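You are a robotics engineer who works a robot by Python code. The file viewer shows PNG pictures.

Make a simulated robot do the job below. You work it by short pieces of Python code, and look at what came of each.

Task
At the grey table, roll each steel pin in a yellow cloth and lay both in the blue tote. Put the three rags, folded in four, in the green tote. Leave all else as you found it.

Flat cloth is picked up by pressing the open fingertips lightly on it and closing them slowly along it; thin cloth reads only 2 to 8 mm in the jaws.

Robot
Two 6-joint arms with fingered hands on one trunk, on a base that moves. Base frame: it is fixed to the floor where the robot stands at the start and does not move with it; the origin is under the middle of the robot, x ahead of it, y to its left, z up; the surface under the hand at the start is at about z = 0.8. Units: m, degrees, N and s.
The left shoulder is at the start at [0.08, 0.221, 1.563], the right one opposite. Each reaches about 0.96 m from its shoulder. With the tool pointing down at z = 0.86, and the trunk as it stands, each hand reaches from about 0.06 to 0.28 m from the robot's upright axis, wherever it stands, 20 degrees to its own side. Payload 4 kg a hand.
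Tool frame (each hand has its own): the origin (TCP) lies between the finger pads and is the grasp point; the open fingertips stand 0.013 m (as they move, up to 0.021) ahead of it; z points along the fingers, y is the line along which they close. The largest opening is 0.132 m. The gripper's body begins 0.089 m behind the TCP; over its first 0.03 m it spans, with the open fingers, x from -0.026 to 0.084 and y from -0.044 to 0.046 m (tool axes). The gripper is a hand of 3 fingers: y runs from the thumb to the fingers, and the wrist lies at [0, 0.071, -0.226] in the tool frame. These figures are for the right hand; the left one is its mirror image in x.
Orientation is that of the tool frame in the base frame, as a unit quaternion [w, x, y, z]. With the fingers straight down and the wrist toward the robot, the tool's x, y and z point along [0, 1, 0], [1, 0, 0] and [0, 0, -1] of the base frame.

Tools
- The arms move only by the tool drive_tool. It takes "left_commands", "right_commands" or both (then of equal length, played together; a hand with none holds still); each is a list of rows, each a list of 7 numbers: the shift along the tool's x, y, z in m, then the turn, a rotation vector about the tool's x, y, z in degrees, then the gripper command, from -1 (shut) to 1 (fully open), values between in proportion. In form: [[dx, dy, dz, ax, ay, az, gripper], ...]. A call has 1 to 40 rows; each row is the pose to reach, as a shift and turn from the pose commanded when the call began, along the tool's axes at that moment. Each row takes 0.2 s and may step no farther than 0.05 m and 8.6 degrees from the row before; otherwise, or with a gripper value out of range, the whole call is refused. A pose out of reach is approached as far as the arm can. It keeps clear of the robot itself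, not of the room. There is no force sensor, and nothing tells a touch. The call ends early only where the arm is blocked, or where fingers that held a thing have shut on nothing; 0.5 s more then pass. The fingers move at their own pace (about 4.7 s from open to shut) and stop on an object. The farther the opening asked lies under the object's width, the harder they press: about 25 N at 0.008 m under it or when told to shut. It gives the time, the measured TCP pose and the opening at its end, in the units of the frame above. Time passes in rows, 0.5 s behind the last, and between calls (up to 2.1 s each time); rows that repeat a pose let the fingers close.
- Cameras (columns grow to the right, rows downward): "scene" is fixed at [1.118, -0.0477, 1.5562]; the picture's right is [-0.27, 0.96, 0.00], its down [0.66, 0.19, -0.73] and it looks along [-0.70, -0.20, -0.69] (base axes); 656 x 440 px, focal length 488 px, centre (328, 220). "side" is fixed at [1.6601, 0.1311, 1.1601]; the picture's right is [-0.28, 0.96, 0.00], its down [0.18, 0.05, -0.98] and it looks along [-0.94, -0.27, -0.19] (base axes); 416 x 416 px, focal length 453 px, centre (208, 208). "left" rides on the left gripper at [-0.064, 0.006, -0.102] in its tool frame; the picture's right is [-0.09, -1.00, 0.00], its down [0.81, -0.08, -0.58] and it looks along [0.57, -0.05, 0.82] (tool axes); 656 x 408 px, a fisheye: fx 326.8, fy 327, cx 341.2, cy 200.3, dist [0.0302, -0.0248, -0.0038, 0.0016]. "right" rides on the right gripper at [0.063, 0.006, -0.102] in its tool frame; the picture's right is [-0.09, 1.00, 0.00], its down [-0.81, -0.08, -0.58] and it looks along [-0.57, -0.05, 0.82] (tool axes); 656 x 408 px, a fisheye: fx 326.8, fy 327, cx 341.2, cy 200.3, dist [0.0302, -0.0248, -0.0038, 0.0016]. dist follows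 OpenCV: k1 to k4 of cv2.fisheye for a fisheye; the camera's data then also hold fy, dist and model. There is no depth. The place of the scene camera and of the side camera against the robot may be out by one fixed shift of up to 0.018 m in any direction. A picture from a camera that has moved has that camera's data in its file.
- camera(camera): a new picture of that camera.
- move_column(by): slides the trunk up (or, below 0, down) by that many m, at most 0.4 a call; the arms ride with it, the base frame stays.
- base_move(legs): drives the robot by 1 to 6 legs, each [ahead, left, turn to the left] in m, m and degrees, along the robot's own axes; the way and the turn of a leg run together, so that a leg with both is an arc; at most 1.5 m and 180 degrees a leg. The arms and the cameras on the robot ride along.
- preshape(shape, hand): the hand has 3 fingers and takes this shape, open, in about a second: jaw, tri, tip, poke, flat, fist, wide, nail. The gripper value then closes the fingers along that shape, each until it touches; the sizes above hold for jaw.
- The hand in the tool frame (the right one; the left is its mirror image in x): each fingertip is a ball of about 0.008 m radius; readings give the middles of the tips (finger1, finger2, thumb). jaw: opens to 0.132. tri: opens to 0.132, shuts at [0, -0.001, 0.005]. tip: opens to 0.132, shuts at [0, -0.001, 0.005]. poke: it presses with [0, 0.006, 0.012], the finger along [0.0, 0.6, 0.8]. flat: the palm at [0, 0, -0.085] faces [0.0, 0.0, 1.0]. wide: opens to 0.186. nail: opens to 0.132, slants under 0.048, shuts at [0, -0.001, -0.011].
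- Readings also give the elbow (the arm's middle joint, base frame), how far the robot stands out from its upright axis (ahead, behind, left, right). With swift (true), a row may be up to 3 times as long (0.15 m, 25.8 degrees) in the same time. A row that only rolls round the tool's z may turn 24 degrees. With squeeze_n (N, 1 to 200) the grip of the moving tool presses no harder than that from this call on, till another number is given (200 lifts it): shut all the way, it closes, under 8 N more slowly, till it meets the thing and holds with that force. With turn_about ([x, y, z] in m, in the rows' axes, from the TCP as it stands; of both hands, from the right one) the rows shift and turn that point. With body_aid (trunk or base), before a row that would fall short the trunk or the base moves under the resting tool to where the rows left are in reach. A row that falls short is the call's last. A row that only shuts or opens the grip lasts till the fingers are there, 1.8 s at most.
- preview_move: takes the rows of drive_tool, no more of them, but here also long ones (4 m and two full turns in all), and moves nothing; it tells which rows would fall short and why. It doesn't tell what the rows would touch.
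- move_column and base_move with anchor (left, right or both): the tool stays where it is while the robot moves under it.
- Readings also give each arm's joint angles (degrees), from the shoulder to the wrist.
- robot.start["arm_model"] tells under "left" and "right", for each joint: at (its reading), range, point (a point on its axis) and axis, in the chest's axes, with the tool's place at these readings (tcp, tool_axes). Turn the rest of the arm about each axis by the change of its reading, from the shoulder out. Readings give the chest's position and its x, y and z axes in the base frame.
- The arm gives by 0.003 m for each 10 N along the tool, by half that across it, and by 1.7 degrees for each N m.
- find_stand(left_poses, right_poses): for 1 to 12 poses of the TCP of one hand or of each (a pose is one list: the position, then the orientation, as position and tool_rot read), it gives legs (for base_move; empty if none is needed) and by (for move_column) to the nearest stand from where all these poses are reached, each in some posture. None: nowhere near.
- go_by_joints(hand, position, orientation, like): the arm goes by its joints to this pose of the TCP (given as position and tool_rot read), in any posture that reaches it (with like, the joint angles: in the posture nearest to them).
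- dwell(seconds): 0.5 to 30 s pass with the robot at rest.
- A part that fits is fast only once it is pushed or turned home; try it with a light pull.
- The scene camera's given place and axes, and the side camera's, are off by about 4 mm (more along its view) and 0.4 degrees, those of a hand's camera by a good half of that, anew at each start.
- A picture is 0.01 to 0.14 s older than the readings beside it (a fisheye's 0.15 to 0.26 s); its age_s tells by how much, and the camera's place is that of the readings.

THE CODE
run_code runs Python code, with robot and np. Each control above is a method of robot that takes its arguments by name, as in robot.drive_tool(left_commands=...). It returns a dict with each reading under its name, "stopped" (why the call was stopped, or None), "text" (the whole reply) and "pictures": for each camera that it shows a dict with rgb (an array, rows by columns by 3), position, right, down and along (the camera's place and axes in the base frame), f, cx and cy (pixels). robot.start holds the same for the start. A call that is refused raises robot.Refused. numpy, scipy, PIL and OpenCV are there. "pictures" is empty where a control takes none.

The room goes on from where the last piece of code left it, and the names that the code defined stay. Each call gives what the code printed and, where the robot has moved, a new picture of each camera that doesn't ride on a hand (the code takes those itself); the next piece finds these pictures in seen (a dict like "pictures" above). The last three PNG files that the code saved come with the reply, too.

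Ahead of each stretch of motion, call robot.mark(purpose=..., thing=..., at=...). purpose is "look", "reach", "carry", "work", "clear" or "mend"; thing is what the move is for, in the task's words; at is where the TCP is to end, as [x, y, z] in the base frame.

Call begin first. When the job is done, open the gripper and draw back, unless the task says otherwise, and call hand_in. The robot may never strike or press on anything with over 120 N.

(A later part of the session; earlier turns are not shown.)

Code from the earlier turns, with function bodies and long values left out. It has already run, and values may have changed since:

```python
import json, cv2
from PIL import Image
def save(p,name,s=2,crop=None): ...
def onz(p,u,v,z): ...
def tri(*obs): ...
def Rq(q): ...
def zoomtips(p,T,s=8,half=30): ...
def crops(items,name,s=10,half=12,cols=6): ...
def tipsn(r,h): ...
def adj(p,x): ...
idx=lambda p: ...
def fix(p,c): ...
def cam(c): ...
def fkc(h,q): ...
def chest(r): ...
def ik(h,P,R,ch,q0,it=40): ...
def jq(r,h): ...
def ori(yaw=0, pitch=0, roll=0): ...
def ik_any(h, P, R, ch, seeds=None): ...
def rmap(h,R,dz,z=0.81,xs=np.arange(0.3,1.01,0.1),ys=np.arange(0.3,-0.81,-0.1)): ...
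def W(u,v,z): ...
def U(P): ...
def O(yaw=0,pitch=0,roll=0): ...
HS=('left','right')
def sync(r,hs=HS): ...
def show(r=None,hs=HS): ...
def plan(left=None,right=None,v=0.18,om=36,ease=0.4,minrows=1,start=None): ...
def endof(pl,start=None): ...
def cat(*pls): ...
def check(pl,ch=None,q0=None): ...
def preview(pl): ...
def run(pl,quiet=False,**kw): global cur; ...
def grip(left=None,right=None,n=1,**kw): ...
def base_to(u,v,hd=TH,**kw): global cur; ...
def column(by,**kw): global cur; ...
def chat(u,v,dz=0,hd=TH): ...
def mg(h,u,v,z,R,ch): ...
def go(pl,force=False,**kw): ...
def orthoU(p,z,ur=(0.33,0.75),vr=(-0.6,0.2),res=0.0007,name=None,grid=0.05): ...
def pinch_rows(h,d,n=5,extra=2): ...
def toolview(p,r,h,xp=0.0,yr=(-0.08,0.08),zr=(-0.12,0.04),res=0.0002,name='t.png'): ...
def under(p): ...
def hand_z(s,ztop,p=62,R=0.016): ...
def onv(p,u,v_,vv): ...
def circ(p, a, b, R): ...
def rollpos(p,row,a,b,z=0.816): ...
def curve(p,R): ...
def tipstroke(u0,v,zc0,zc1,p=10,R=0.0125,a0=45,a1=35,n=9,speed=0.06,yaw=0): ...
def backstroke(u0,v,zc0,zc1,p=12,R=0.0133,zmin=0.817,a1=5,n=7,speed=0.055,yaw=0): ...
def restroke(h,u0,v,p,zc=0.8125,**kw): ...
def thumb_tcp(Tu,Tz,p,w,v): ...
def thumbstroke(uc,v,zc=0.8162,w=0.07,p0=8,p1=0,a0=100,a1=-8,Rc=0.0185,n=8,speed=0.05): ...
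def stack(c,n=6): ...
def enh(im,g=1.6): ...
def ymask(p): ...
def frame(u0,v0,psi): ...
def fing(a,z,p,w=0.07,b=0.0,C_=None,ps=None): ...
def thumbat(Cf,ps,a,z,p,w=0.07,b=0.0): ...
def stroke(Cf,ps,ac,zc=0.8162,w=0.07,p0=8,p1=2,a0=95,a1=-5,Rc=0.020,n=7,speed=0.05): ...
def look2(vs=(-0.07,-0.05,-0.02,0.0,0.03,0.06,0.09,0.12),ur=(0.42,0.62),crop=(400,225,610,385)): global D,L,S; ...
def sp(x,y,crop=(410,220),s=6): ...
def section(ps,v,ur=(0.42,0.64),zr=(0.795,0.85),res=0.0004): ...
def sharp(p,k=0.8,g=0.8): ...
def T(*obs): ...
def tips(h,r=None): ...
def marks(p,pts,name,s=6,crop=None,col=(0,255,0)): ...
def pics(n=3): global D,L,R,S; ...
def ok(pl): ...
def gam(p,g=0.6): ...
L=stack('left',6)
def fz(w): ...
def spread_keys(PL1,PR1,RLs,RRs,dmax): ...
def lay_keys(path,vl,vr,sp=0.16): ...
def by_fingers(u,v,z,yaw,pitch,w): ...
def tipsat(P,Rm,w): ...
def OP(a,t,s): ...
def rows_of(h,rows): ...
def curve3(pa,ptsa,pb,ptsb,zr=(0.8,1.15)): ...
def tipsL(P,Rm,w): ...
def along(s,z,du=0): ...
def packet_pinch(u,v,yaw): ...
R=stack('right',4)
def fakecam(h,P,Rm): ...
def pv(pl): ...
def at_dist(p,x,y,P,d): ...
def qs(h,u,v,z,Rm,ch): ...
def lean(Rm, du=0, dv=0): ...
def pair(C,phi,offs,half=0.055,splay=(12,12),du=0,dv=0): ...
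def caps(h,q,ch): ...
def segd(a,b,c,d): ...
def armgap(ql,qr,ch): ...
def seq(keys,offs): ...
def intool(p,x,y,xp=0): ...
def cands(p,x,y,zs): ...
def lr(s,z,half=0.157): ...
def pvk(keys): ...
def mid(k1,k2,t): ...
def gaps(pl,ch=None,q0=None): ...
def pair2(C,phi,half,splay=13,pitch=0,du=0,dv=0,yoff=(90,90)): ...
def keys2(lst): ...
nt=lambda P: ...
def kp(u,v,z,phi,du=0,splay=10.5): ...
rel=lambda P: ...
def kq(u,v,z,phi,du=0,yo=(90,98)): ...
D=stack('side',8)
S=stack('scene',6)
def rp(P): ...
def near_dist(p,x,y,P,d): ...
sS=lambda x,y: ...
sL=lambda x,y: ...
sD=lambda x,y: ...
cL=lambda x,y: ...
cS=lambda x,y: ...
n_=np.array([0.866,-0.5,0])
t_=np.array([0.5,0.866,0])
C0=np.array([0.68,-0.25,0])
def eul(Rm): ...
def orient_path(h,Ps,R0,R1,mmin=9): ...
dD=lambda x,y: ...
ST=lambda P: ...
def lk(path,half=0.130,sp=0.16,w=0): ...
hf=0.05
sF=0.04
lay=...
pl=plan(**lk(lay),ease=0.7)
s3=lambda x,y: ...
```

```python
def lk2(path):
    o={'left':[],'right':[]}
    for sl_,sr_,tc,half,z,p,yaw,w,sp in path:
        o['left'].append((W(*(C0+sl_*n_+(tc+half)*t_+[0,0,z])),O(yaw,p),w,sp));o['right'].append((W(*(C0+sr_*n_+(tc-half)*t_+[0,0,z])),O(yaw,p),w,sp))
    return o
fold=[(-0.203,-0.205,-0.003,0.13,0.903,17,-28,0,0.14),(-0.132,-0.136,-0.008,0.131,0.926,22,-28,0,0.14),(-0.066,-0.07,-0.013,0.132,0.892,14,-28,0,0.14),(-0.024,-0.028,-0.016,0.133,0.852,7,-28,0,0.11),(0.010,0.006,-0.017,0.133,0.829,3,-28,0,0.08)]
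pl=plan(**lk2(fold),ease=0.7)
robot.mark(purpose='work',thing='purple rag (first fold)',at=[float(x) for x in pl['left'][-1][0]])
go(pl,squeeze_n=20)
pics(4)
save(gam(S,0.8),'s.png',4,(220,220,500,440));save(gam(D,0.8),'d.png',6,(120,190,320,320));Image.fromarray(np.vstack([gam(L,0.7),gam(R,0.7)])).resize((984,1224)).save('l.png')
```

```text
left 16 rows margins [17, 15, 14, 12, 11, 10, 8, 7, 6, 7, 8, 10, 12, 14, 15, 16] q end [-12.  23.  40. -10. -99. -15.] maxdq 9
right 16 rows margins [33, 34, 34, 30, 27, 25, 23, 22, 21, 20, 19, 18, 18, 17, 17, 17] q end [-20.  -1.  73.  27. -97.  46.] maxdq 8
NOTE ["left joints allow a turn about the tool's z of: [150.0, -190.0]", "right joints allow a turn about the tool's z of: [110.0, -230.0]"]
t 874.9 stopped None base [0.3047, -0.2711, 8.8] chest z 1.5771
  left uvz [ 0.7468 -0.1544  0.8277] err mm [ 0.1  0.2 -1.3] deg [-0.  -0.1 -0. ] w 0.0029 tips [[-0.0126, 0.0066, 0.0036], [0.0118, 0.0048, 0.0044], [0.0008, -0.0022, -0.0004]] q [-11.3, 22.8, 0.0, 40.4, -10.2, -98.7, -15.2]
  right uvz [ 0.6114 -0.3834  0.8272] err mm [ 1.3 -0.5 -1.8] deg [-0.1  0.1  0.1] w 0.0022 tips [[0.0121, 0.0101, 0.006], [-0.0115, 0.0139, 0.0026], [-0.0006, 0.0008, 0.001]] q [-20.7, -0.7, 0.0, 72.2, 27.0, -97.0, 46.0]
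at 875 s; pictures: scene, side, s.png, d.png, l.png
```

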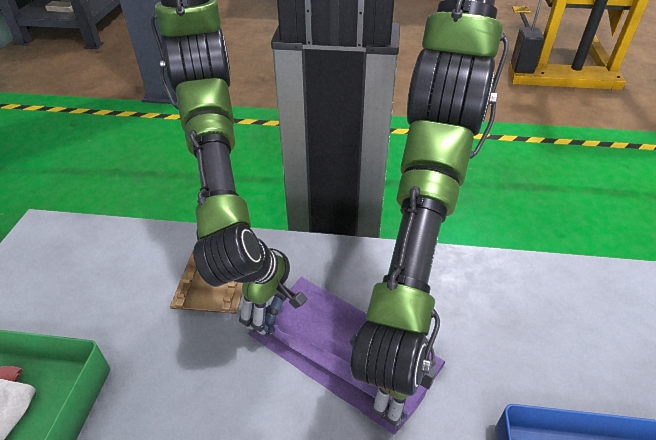

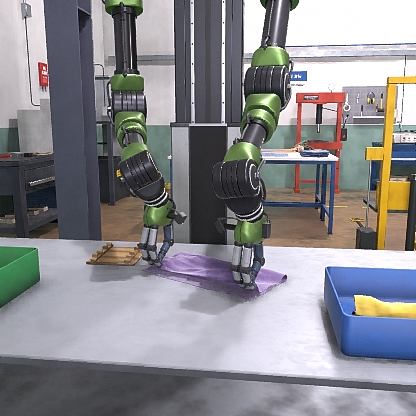

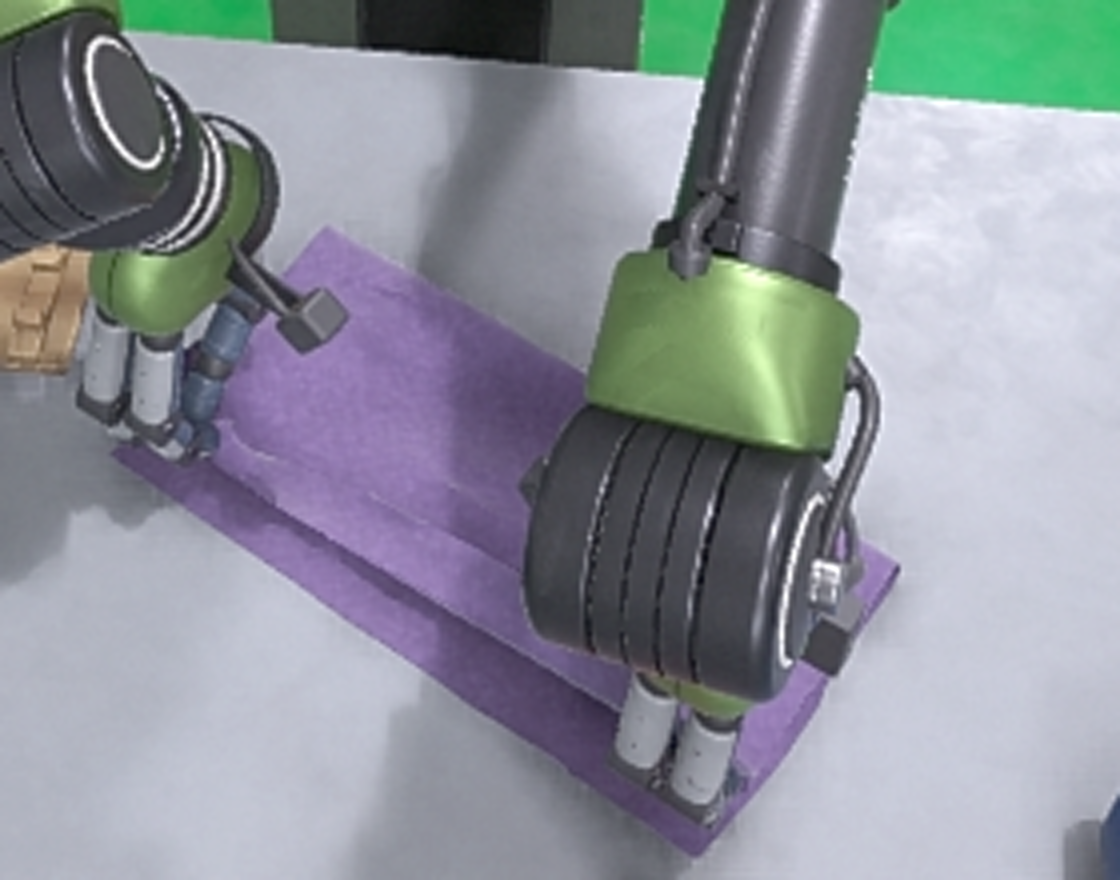

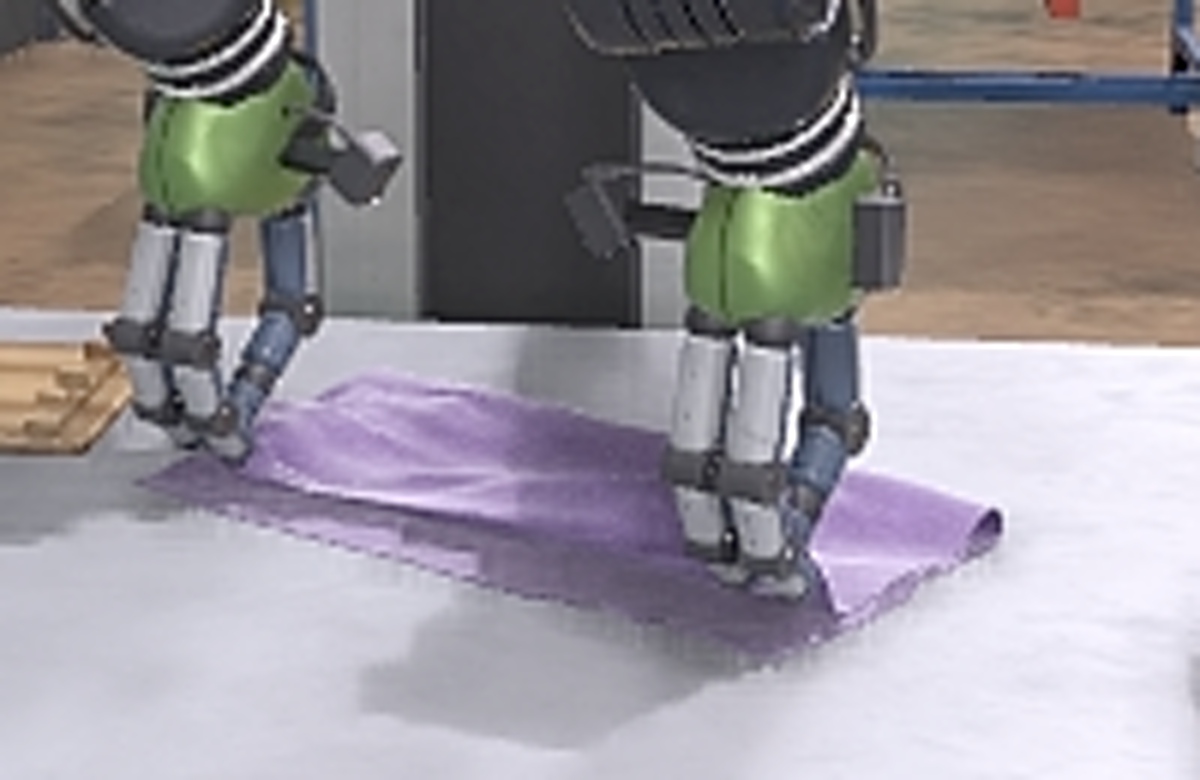

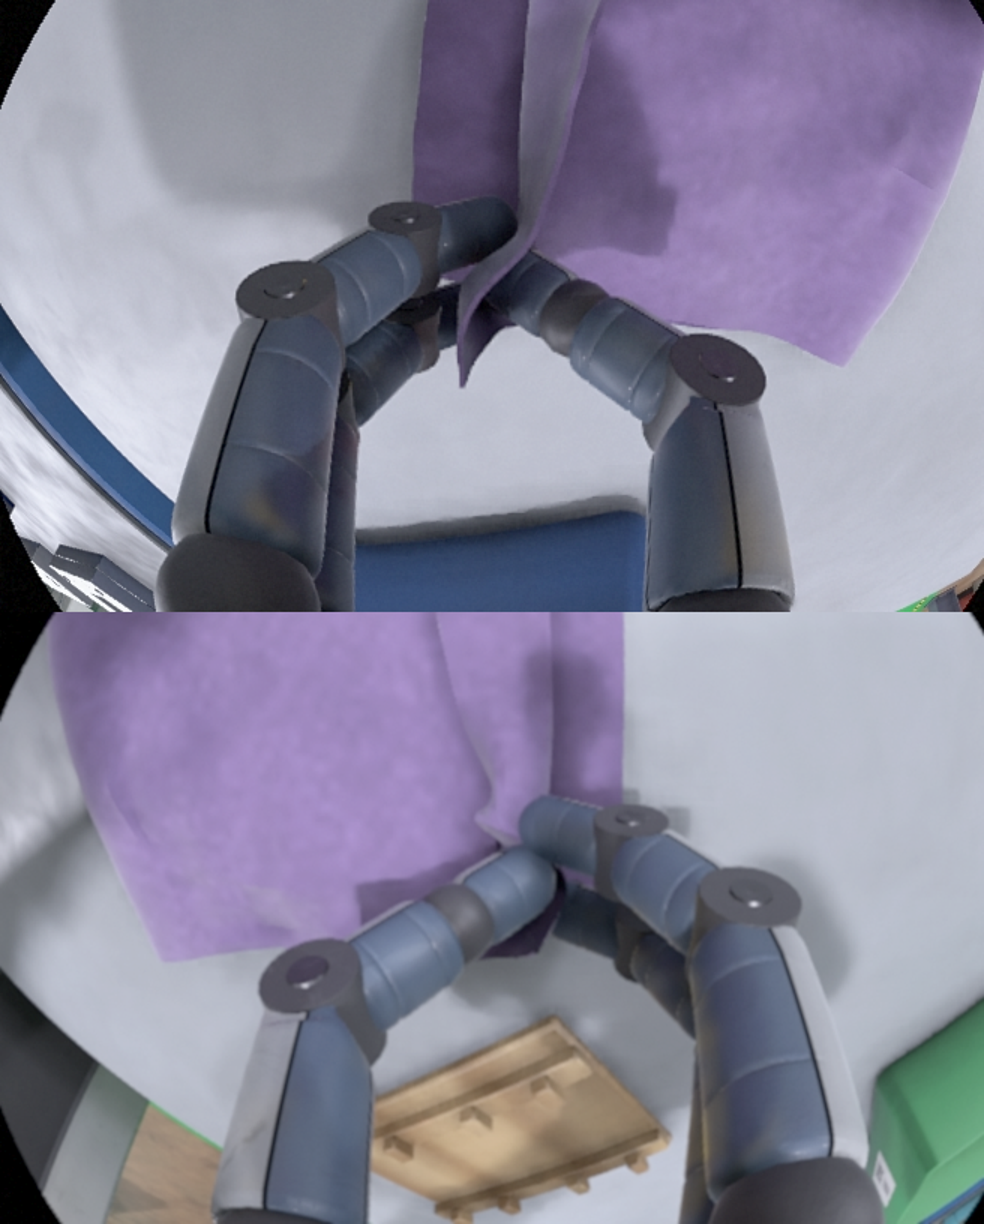

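```python
pics(8)
save(gam(S,0.7),'s.png',8,(240,290,410,440));save(gam(D,0.7),'d.png',11,(135,235,260,305))
Image.fromarray(np.hstack([cv2.resize(gam(L,0.55)[0:280,240:460],None,fx=3,fy=3,interpolation=cv2.INTER_CUBIC),cv2.resize(gam(R,0.7)[0:280,240:460],None,fx=3,fy=3,interpolation=cv2.INTER_CUBIC)])).save('l.png')
```

```text
at 875 s; pictures: s.png, d.png, l.png
```

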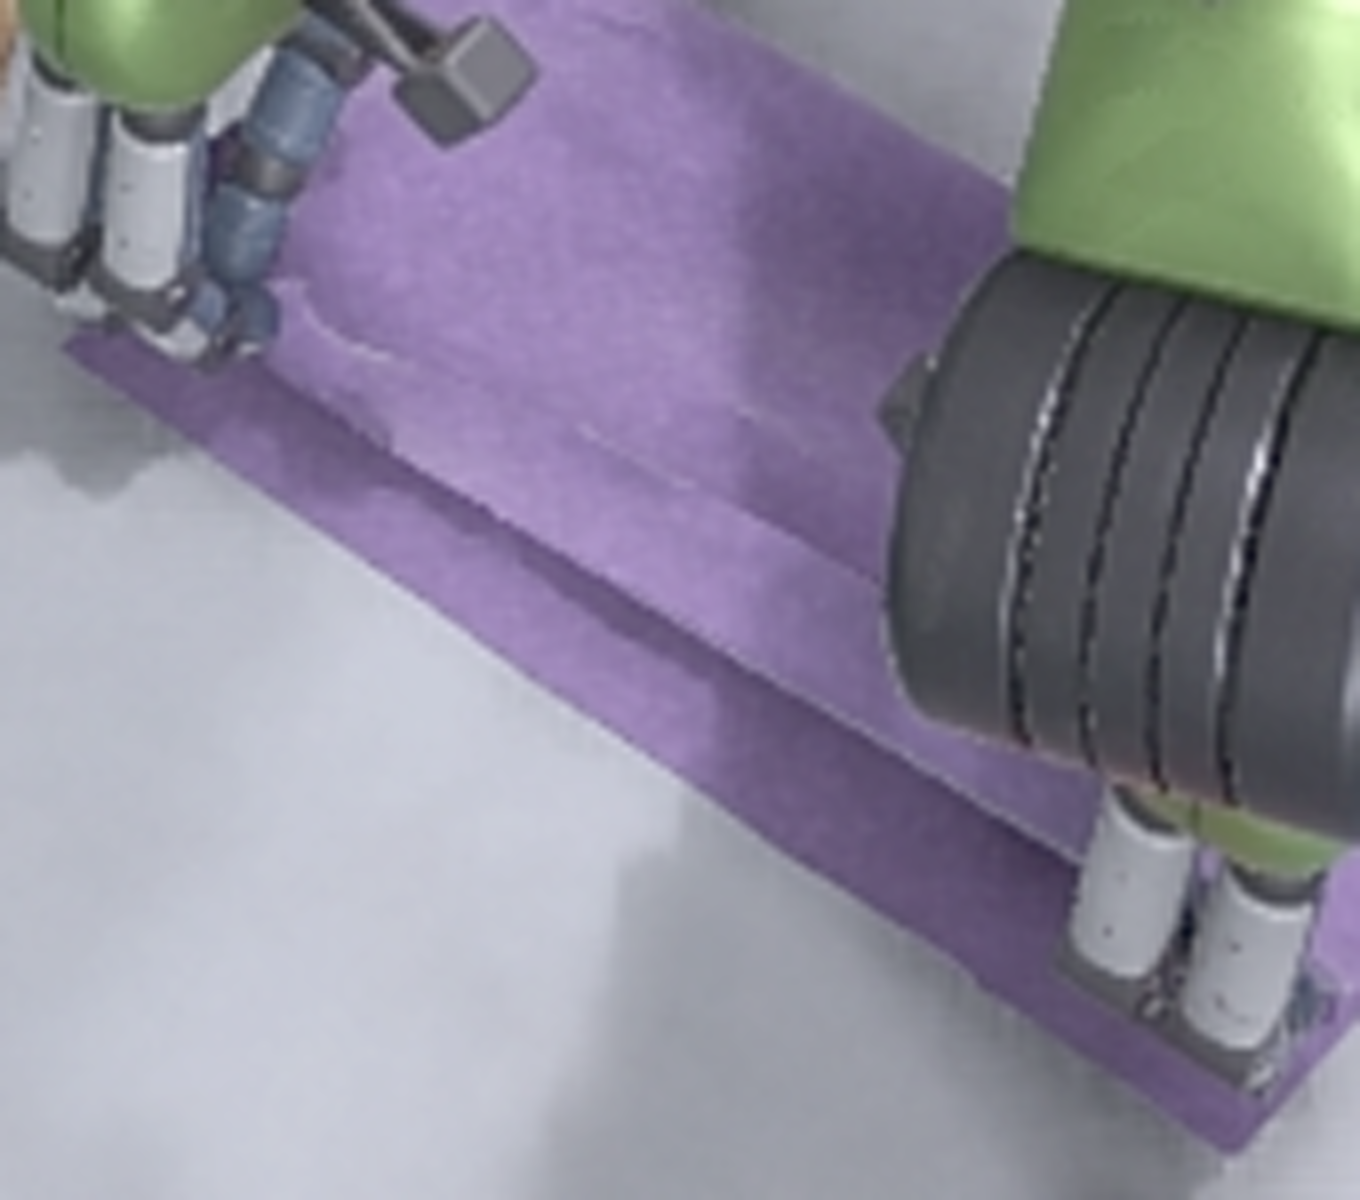

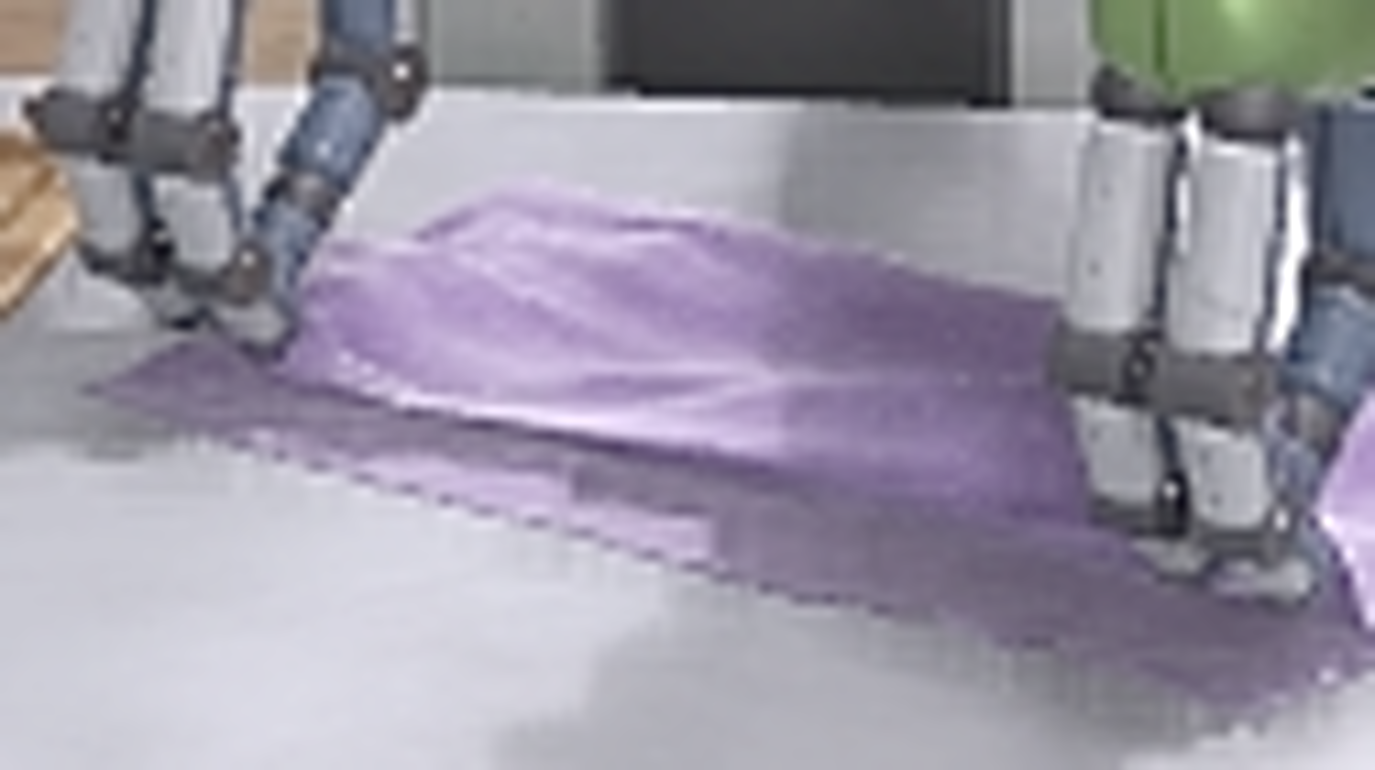

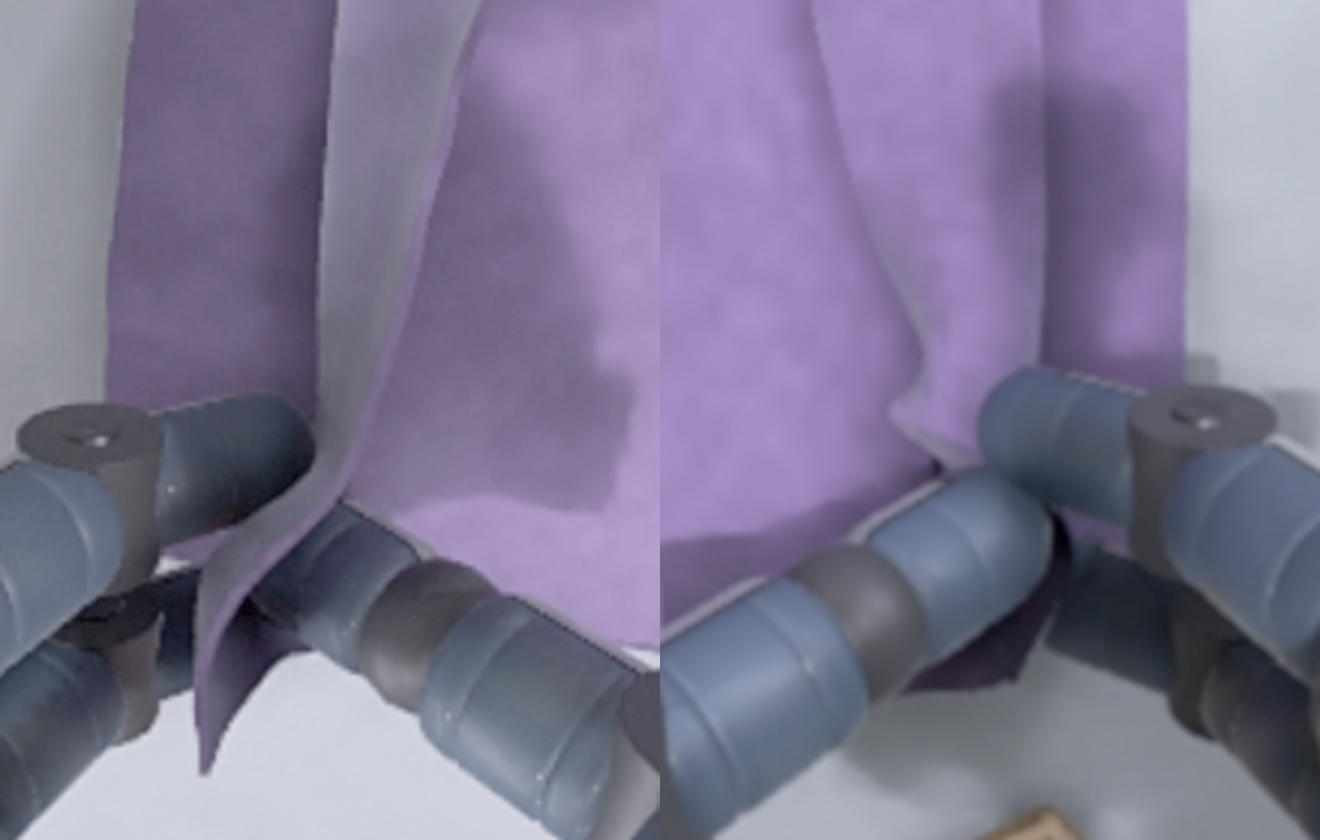

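```python
zS=lambda x,y:(240+x/8-0.44,290+y/8-0.44);zL=lambda x,y:(240+x/3-0.33,y/3-0.33);zR=lambda x,y:(240+(x-660)/3-0.33,y/3-0.33)
lipS=[zS(*p) for p in [(300,288),(315,325),(385,355),(480,388),(590,432),(690,488),(780,530),(880,585)]]
o=curve3(S,lipS,R,[zR(*p) for p in [(940,470),(890,410),(922,370),(920,320),(870,220),(835,120),(812,0)]],(0.80,0.87));print([ST(p) for p in o])
print('L lip at heights')
for p in [(485,0),(455,110),(420,250),(385,380),(345,490)]: print(p,[ST(onz(L,*zL(*p),z)) for z in (0.83,0.84,0.85)])
ridS=[zS(*p) for p in [(270,375),(400,460),(600,580),(800,700),(1000,815),(1075,860)]]
o=curve3(S,ridS[:3],R,[zR(*p) for p in [(1040,365),(1045,200),(1040,0)]],(0.80,0.87));print([ST(p) for p in o])
o=curve3(S,ridS[4:],L,[zL(*p) for p in [(318,410),(322,200),(335,0)]],(0.80,0.87));print([ST(p) for p in o])
print([ST(onz(S,*p,0.822)) for p in ridS]);print([ST(onz(S,*p,0.825)) for p in lipS])
print('far corners',ST(onz(S,*zS(62,345),0.808)),ST(onz(S,*zS(1235,1155),0.805)))
s4=lambda x,y:(220+x/4-0.38,220+y/4-0.38)
a=T((S,*s4(328,227)),(R,163/1.5,(961-612)/1.5));b=T((S,*s4(900,568)),(L,845/1.5,365/1.5));print('near corners',ST(W(*a)),ST(W(*b)))
for h in HS: print(h,[ST(p) for p in tips(h)])
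```

```text
(277.06, 325.56) [ 0.615 -0.368  0.823] 0.4
(278.935, 330.185) [ 0.619 -0.365  0.815] 0.2
(287.685, 333.935) [ 0.624 -0.348  0.814] 0.5
(299.56, 338.06) [ 0.633 -0.325  0.818] 0.8
(313.31, 343.56) [ 0.63  -0.301  0.8  ] 49.2
(325.81, 350.56) [ 0.641 -0.277  0.8  ] 105.6
(337.06, 355.81) [ 0.649 -0.256  0.8  ] 149.5
(349.56, 362.685) [ 0.66  -0.233  0.8  ] 189.2
[array([ 0.003, -0.135,  0.823]), array([ 0.004, -0.13 ,  0.815]), array([ 0.001, -0.113,  0.814]), array([-0.004, -0.088,  0.818]), array([-0.018, -0.069,  0.8  ]), array([-0.02 , -0.043,  0.8  ]), array([-0.024, -0.021,  0.8  ]), array([-0.026,  0.005,  0.8  ])]
L lip at heights
(485, 0) [array([-0.   ,  0.049,  0.83 ]), array([0.001, 0.049, 0.84 ]), array([0.002, 0.049, 0.85 ])]
(455, 110) [array([0.001, 0.06 , 0.83 ]), array([0.002, 0.059, 0.84 ]), array([0.003, 0.058, 0.85 ])]
(420, 250) [array([0.002, 0.075, 0.83 ]), array([0.003, 0.073, 0.84 ]), array([0.004, 0.07 , 0.85 ])]
(385, 380) [array([0.003, 0.09 , 0.83 ]), array([0.004, 0.086, 0.84 ]), array([0.004, 0.082, 0.85 ])]
(345, 490) [array([0.005, 0.104, 0.83 ]), array([0.006, 0.099, 0.84 ]), array([0.006, 0.094, 0.85 ])]
(273.31, 336.435) [ 0.632 -0.373  0.813] 0.3
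(289.56, 347.06) [ 0.651 -0.34   0.816] 0.8
(314.56, 362.06) [ 0.666 -0.294  0.8  ] 107.9
[array([ 0.019, -0.13 ,  0.813]), array([ 0.02 , -0.092,  0.816]), array([ 0.01 , -0.045,  0.8  ])]
(364.56, 391.435) [ 0.722 -0.204  0.823] 0.8
(373.935, 397.06) [ 0.729 -0.189  0.822] 0.5
[array([0.013, 0.06 , 0.823]), array([0.012, 0.077, 0.822])]
[array([ 0.023, -0.126,  0.822]), array([ 0.023, -0.089,  0.822]), array([ 0.02 , -0.037,  0.822]), array([0.017, 0.013, 0.822]), array([0.013, 0.06 , 0.822]), array([0.012, 0.077, 0.822])]
[array([ 0.004, -0.134,  0.825]), array([ 0.009, -0.125,  0.825]), array([ 0.006, -0.108,  0.825]), array([-0.   , -0.085,  0.825]), array([-0.006, -0.059,  0.825]), array([-0.008, -0.034,  0.825]), array([-0.011, -0.012,  0.825]), array([-0.013,  0.012,  0.825])]
far corners [ 0.039 -0.176  0.808] [0.036 0.131 0.805]
[ 0.4868 -0.3445  0.8108] [0. 0.]
[ 0.6494 -0.0722  0.8155] [0.0011 0.0011]
near corners [-0.12  -0.178  0.811] [-0.115  0.139  0.816]
left [array([0.017, 0.104, 0.824]), array([0.015, 0.128, 0.824]), array([0.008, 0.117, 0.828])]
right [array([ 0.017, -0.137,  0.822]), array([ 0.022, -0.161,  0.825]), array([ 0.008, -0.15 ,  0.826])]
at 875 s; pictures: none, as the robot has not moved
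```

```python
def by_thumb(s,t,z,yaw,pitch,w,sp=None):
    Rm=O(yaw,pitch);return (W(*(C0+s*n_+t*t_+[0,0,z]))-Rm@np.array([0,-(w/2+0.0087),0.004]),Rm,w,sp)
kl=[by_thumb(0.033,0.106,0.821,-45,10,0.04,0.036)];kr=[by_thumb(0.042,-0.148,0.821,-28,10,0.04,0.042)]
pl=plan(left=kl,right=kr,ease=0.3);gaps(pl)
robot.mark(purpose='work',thing='purple rag (let go and stroke the folded edge flat)',at=[float(x) for x in kl[-1][0]])
go(pl,squeeze_n=20)
pics(6)
save(gam(S,0.7),'s.png',8,(235,290,420,440));save(gam(D,0.7),'d.png',11,(135,235,270,305))
Image.fromarray(np.hstack([cv2.resize(gam(L,0.55)[0:280,240:460],None,fx=3,fy=3,interpolation=cv2.INTER_CUBIC),cv2.resize(gam(R,0.7)[0:280,240:460],None,fx=3,fy=3,interpolation=cv2.INTER_CUBIC)])).save('l.png')
```

```text
gaps [76, 74, 71, 70, 68, 67, 66, 66, 65, 65]
left 10 rows margins [16, 16, 17, 18, 19, 21, 22, 23, 24, 24] q end [-15.  25.  39. -14. -90. -26.] maxdq 1
right 10 rows margins [17, 17, 18, 18, 18, 19, 19, 19, 20, 20] q end [-16.   2.  70.  21. -95.  42.] maxdq 1
NOTE ["left joints allow a turn about the tool's z of: [130.0, -200.0]", "right joints allow a turn about the tool's z of: [110.0, -220.0]"]
t 877.5 stopped None base [0.3047, -0.2711, 8.8] chest z 1.5771
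  left uvz [ 0.7815 -0.1938  0.8285] err mm [ 0.5  0.4 -1.4] deg [-0.1 -0.1  0. ] w 0.0407 tips [[-0.0121, 0.0283, 0.0051], [0.0122, 0.0281, 0.0053], [0.0001, -0.0289, 0.0042]] q [-15.1, 24.8, 0.0, 38.3, -14.5, -89.5, -26.6]
  right uvz [ 0.6676 -0.4124  0.8288] err mm [ 0.9 -0.3 -1.1] deg [-0.2 -0.3  0.1] w 0.0403 tips [[0.0122, 0.0276, 0.0052], [-0.0125, 0.027, 0.0053], [-0.0003, -0.0293, 0.0039]] q [-16.8, 2.5, 0.0, 69.9, 20.4, -94.0, 42.5]
at 878 s; pictures: scene, side, s.png, d.png, l.png
```

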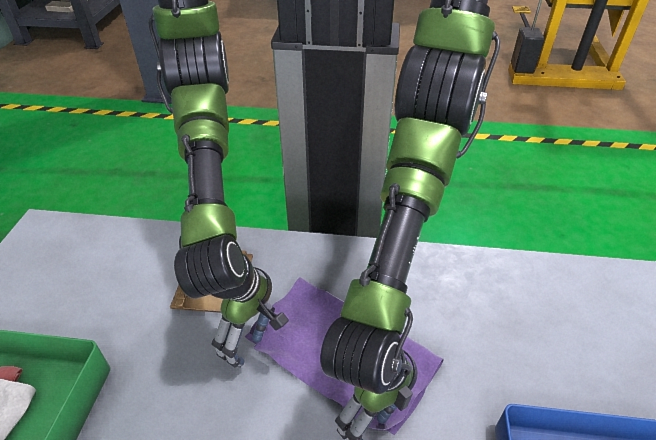

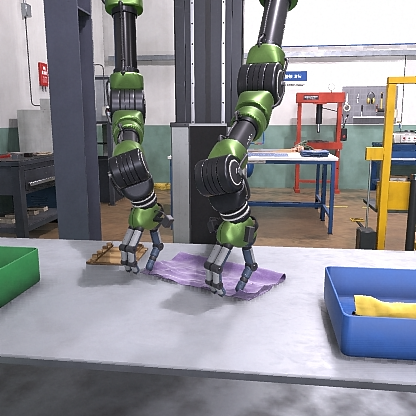

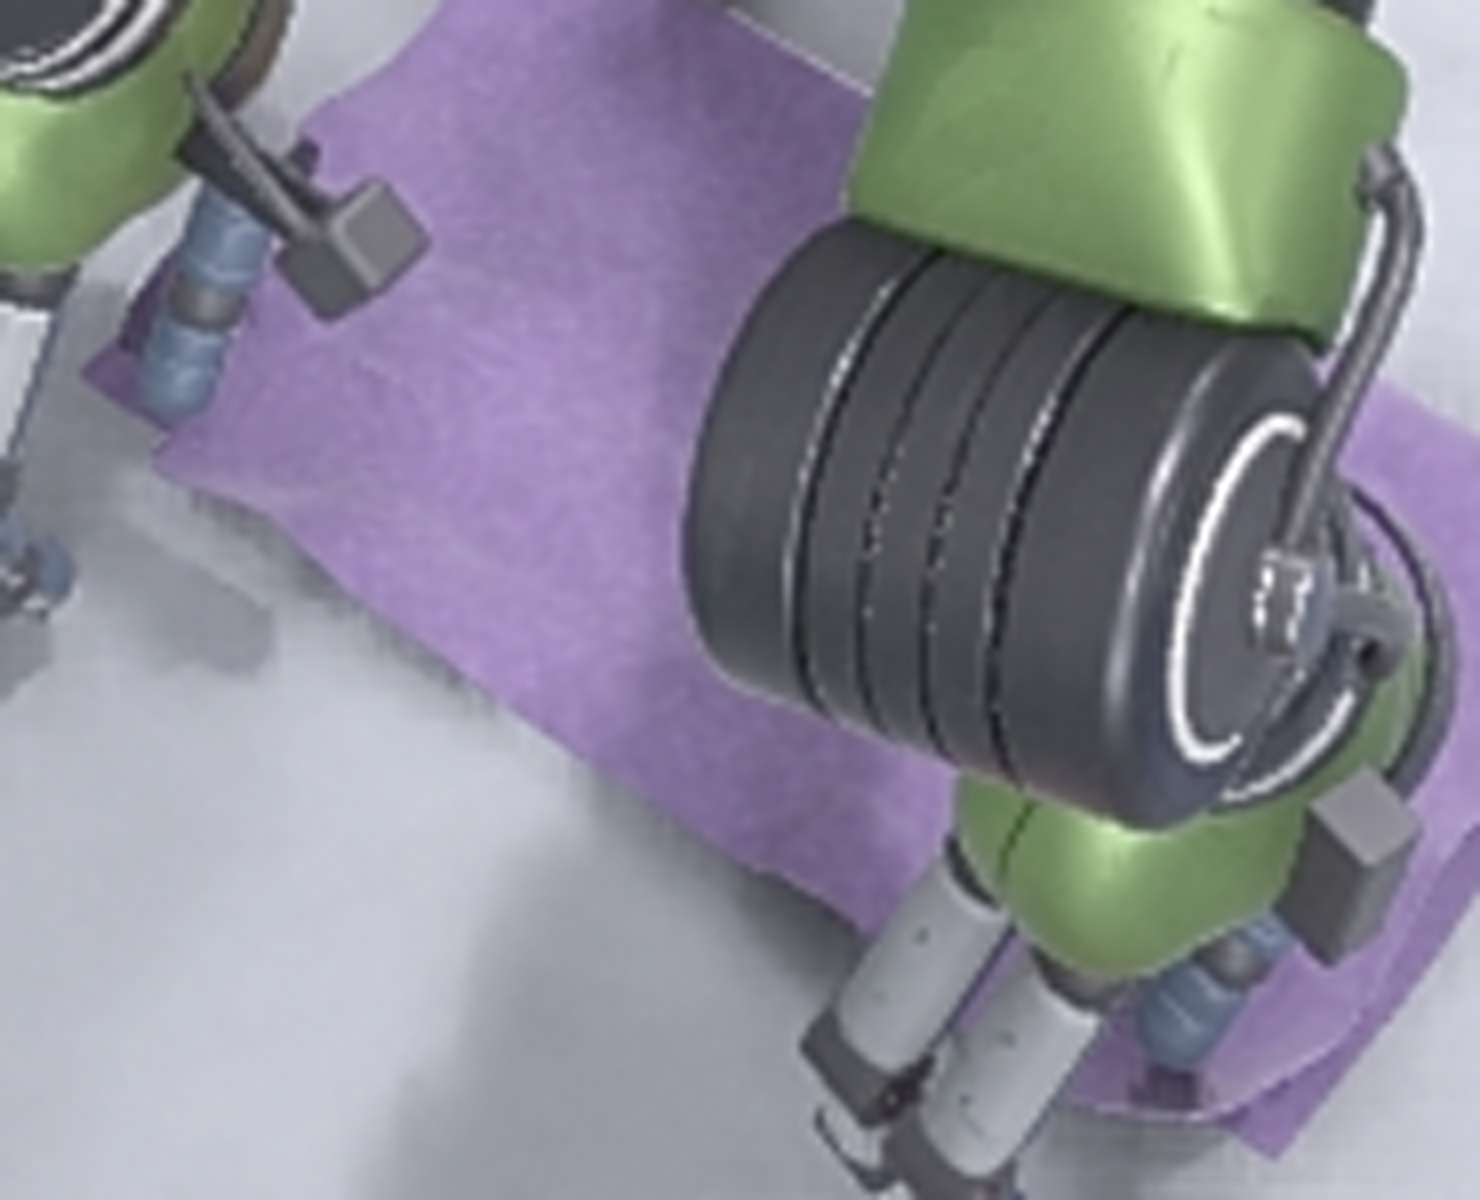

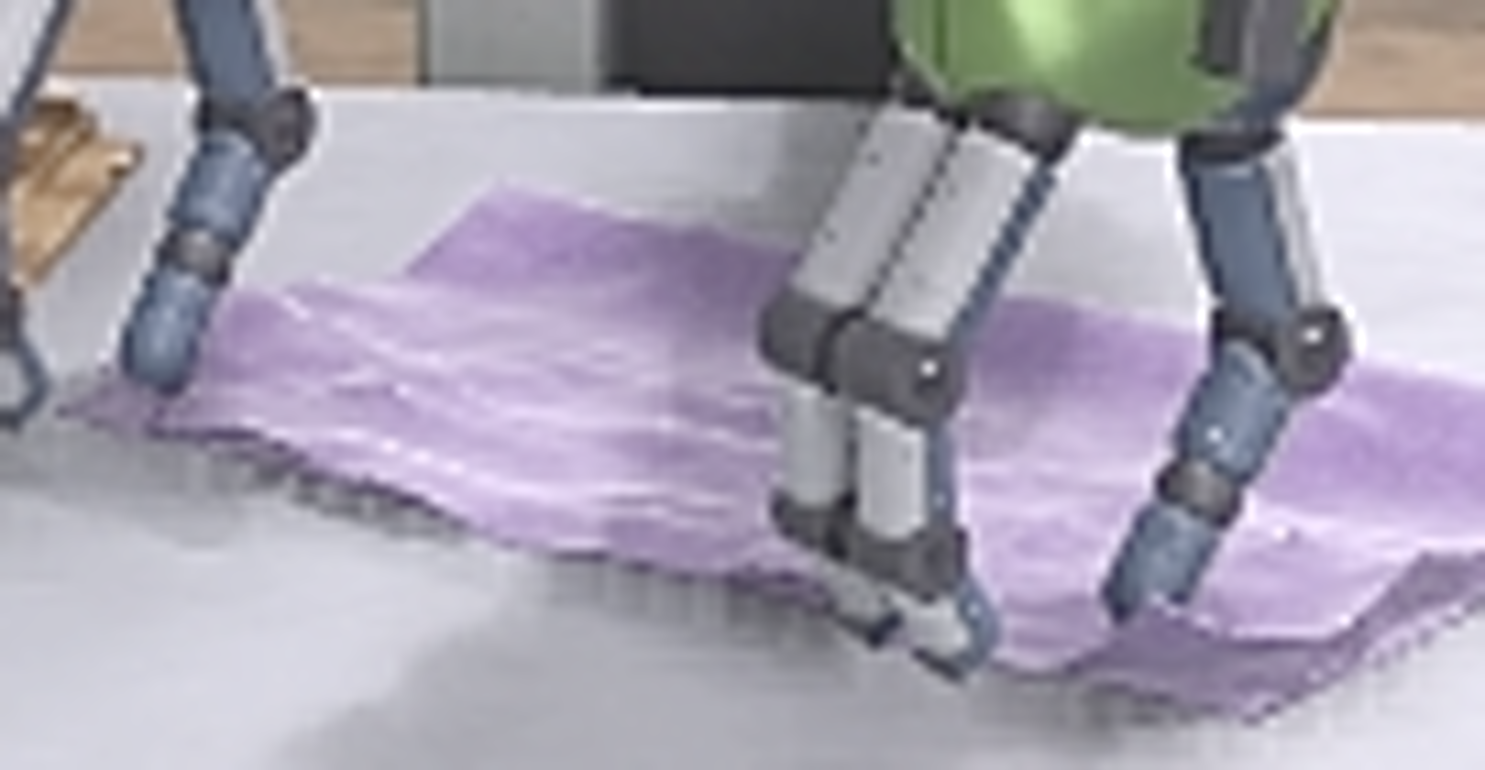

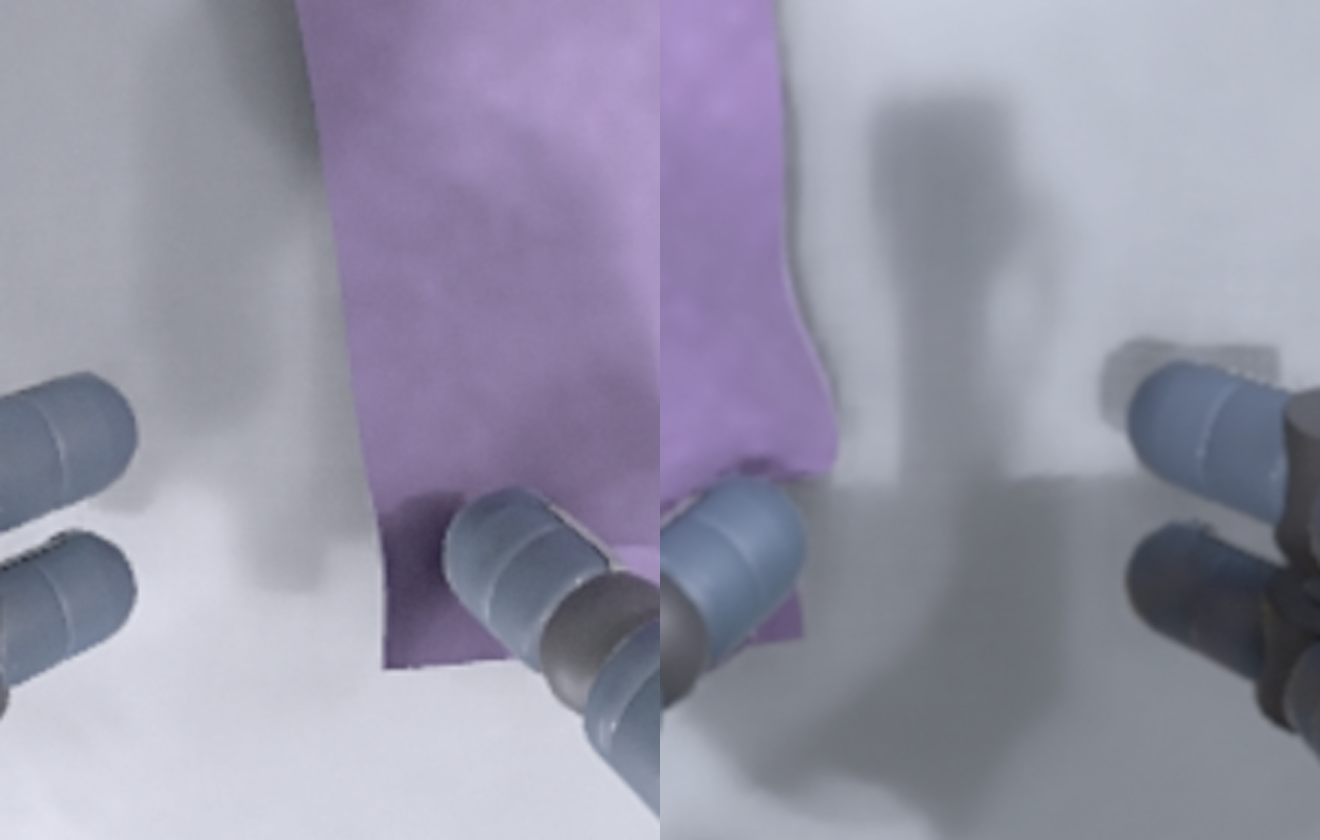

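```python
z2=lambda x,y:(235+x/8-0.44,290+y/8-0.44)
for nm,p,z in [('bot R',(80,372),0.808),('top R',(153,465),0.81),('edge',(400,630),0.808),('edge',(600,775),0.808),('edge',(850,920),0.812),('bot L',(1278,1160),0.805)]: print(nm,ST(onz(S,*z2(*p),z)))
print('top L',ST(onz(L,*zL(385,668),0.815)),'top R',ST(onz(R,*zR(835,470),0.81)),'bot R',ST(onz(R,*zR(803,636),0.806)))
for p in [(301,278),(340,301),(420,346),(444,360)]: print('near',ST(onz(S,*p,0.812)))
hf=0.047
Cc=(C0-0.046*n_-0.02*t_)[:2];print(Cc)
kh=pair2((*Cc,0.86),150,hf,splay=10.5,pitch=3)
def st_(s,t,z): return W(*(C0+s*n_+t*t_+[0,0,z]))
for a,b in [((-0.045,0.06,0.872,-92),(0.06,-0.115,0.868,-85)),((-0.06,0.06,0.872,-100),(0.05,-0.11,0.868,-95))]:
    kl=[(st_(0.045,0.098,0.852),O(-52,10),0.05),(st_(*a[:3]),O(a[3],8,0),0.05),(*kh['left'],0.05)];kr=[(st_(0.072,-0.145,0.85),O(-38,10),0.05),(st_(*b[:3]),O(b[3],7,0),0.05),(*kh['right'],0.05)]
    pl=plan(left=kl,right=kr,v=0.15,om=38,ease=0.6);check(pl);gaps(pl)
```

```text
bot R [ 0.048 -0.175  0.808]
top R [ 0.056 -0.144  0.81 ]
edge [ 0.053 -0.076  0.808]
edge [ 0.054 -0.021  0.808]
edge [0.05  0.04  0.812]
bot L [0.036 0.132 0.805]
top L [0.053 0.127 0.815] top R [ 0.057 -0.142  0.81 ] bot R [ 0.049 -0.172  0.806]
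near [-0.115 -0.176  0.812]
near [-0.116 -0.081  0.812]
near [-0.12   0.089  0.812]
near [-0.121  0.135  0.812]
[ 0.630164 -0.24432 ]
left 16 rows margins [23, 21, 18, 18, 18, 18, 19, 20, 22, 25, 28, 31, 34, 36, 37, 37] q end [-41. -18.  93. -39. -77. -66.] maxdq 7
right 16 rows margins [20, 19, 20, 22, 24, 27, 31, 35, 39, 42, 46, 51, 47, 40, 35, 34] q end [-30.   4.  72.  33. -51. 138.] maxdq 9
gaps [67, 72, 82, 95, 91, 87, 82, 77, 70, 65, 56, 46, 38, 36, 37, 37]
left 16 rows margins [23, 21, 18, 18, 18, 19, 20, 21, 23, 26, 28, 32, 35, 36, 37, 37] q end [-41. -18.  93. -39. -77. -66.] maxdq 7
right 16 rows margins [20, 19, 20, 22, 25, 28, 31, 35, 39, 44, 48, 51, 47, 39, 35, 34] q end [-30.   4.  72.  33. -51. 138.] maxdq 9
gaps [67, 72, 83, 97, 95, 92, 89, 84, 79, 72, 66, 54, 39, 34, 36, 37]
at 878 s; pictures: none, as the robot has not moved
```

```python
hf=0.0495
Cc=(C0-0.0455*n_-0.018*t_)[:2];print(Cc)
kh=pair2((*Cc,0.856),151,hf,splay=10.5,pitch=3)
a,b=(-0.06,0.06,0.872,-100),(0.05,-0.11,0.868,-95)
kl=[(st_(0.045,0.098,0.852),O(-52,10),0.05),(st_(*a[:3]),O(a[3],8,0),0.05),(*kh['left'],0.05)];kr=[(st_(0.072,-0.145,0.85),O(-38,10),0.05),(st_(*b[:3]),O(b[3],7,0),0.05),(*kh['right'],0.05)]
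pl=plan(left=kl,right=kr,v=0.15,om=38,ease=0.6);gaps(pl)
robot.mark(purpose='reach',thing='purple rag (middle of the strip, for the second fold)',at=[float(x) for x in kh['left'][0]])
go(pl,squeeze_n=20)
pics(5)
save(gam(S,0.8),'s.png',4,(220,220,500,440));Image.fromarray(np.vstack([gam(L,0.7),gam(R,0.7)])).resize((984,1224)).save('l.png')
def mk(im,P,ur,vr,res):
    u,v=U(P)[:2];cv2.circle(im,(int((vr[1]-v)/res),int((ur[1]-u)/res)),5,(255,0,0),2)
ur,vr,res=(0.44,0.83),(-0.47,-0.03),0.0006
ims=[orthoU(p,0.81,ur,vr,res) for p in (L,R)]
kd=pair2((*Cc,0.8135),151,hf,splay=10.5,pitch=3)
for im in ims:
    for h in HS:
        for y in (-0.033,0.033): mk(im,kd[h][0]+kd[h][1]@np.array([0,y,0.005]),ur,vr,res)
Image.fromarray(np.hstack(ims)).save('o.png')
```

```text
[ 0.631597 -0.242838]
gaps [67, 71, 82, 97, 95, 93, 89, 85, 79, 73, 66, 55, 41, 37, 41, 40]
left 16 rows margins [23, 21, 18, 18, 18, 19, 20, 21, 23, 25, 28, 32, 35, 36, 37, 37] q end [-41. -18.  92. -39. -77. -65.] maxdq 7
right 16 rows margins [20, 19, 20, 22, 25, 28, 31, 35, 39, 43, 47, 51, 48, 41, 37, 36] q end [-29.   5.  70.  34. -51. 136.] maxdq 8
NOTE ["left joints allow a turn about the tool's z of: [70.0, -260.0]", "right joints allow a turn about the tool's z of: [20.0, -100.0]"]
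t 881.2 stopped None base [0.3048, -0.2711, 8.8] chest z 1.5771
  left uvz [ 0.5891 -0.2182  0.8552] err mm [ 0.8  0.7 -0.8] deg [-0.   0.1  0.1] w 0.05 tips [[-0.0126, 0.0323, 0.0051], [0.0125, 0.033, 0.0056], [0.0003, -0.034, 0.0036]] q [-40.6, -17.4, 0.0, 92.1, -39.5, -76.6, -64.9]
  right uvz [ 0.6753 -0.2668  0.8544] err mm [ 0.4  0.1 -1.6] deg [-0.4  0.   0.3] w 0.0497 tips [[0.0119, 0.033, 0.0048], [-0.0131, 0.0333, 0.005], [0.0002, -0.034, 0.0045]] q [-29.5, 5.9, 0.0, 68.8, 34.0, -51.1, 135.8]
at 881 s; pictures: scene, side, s.png, l.png, o.png
```

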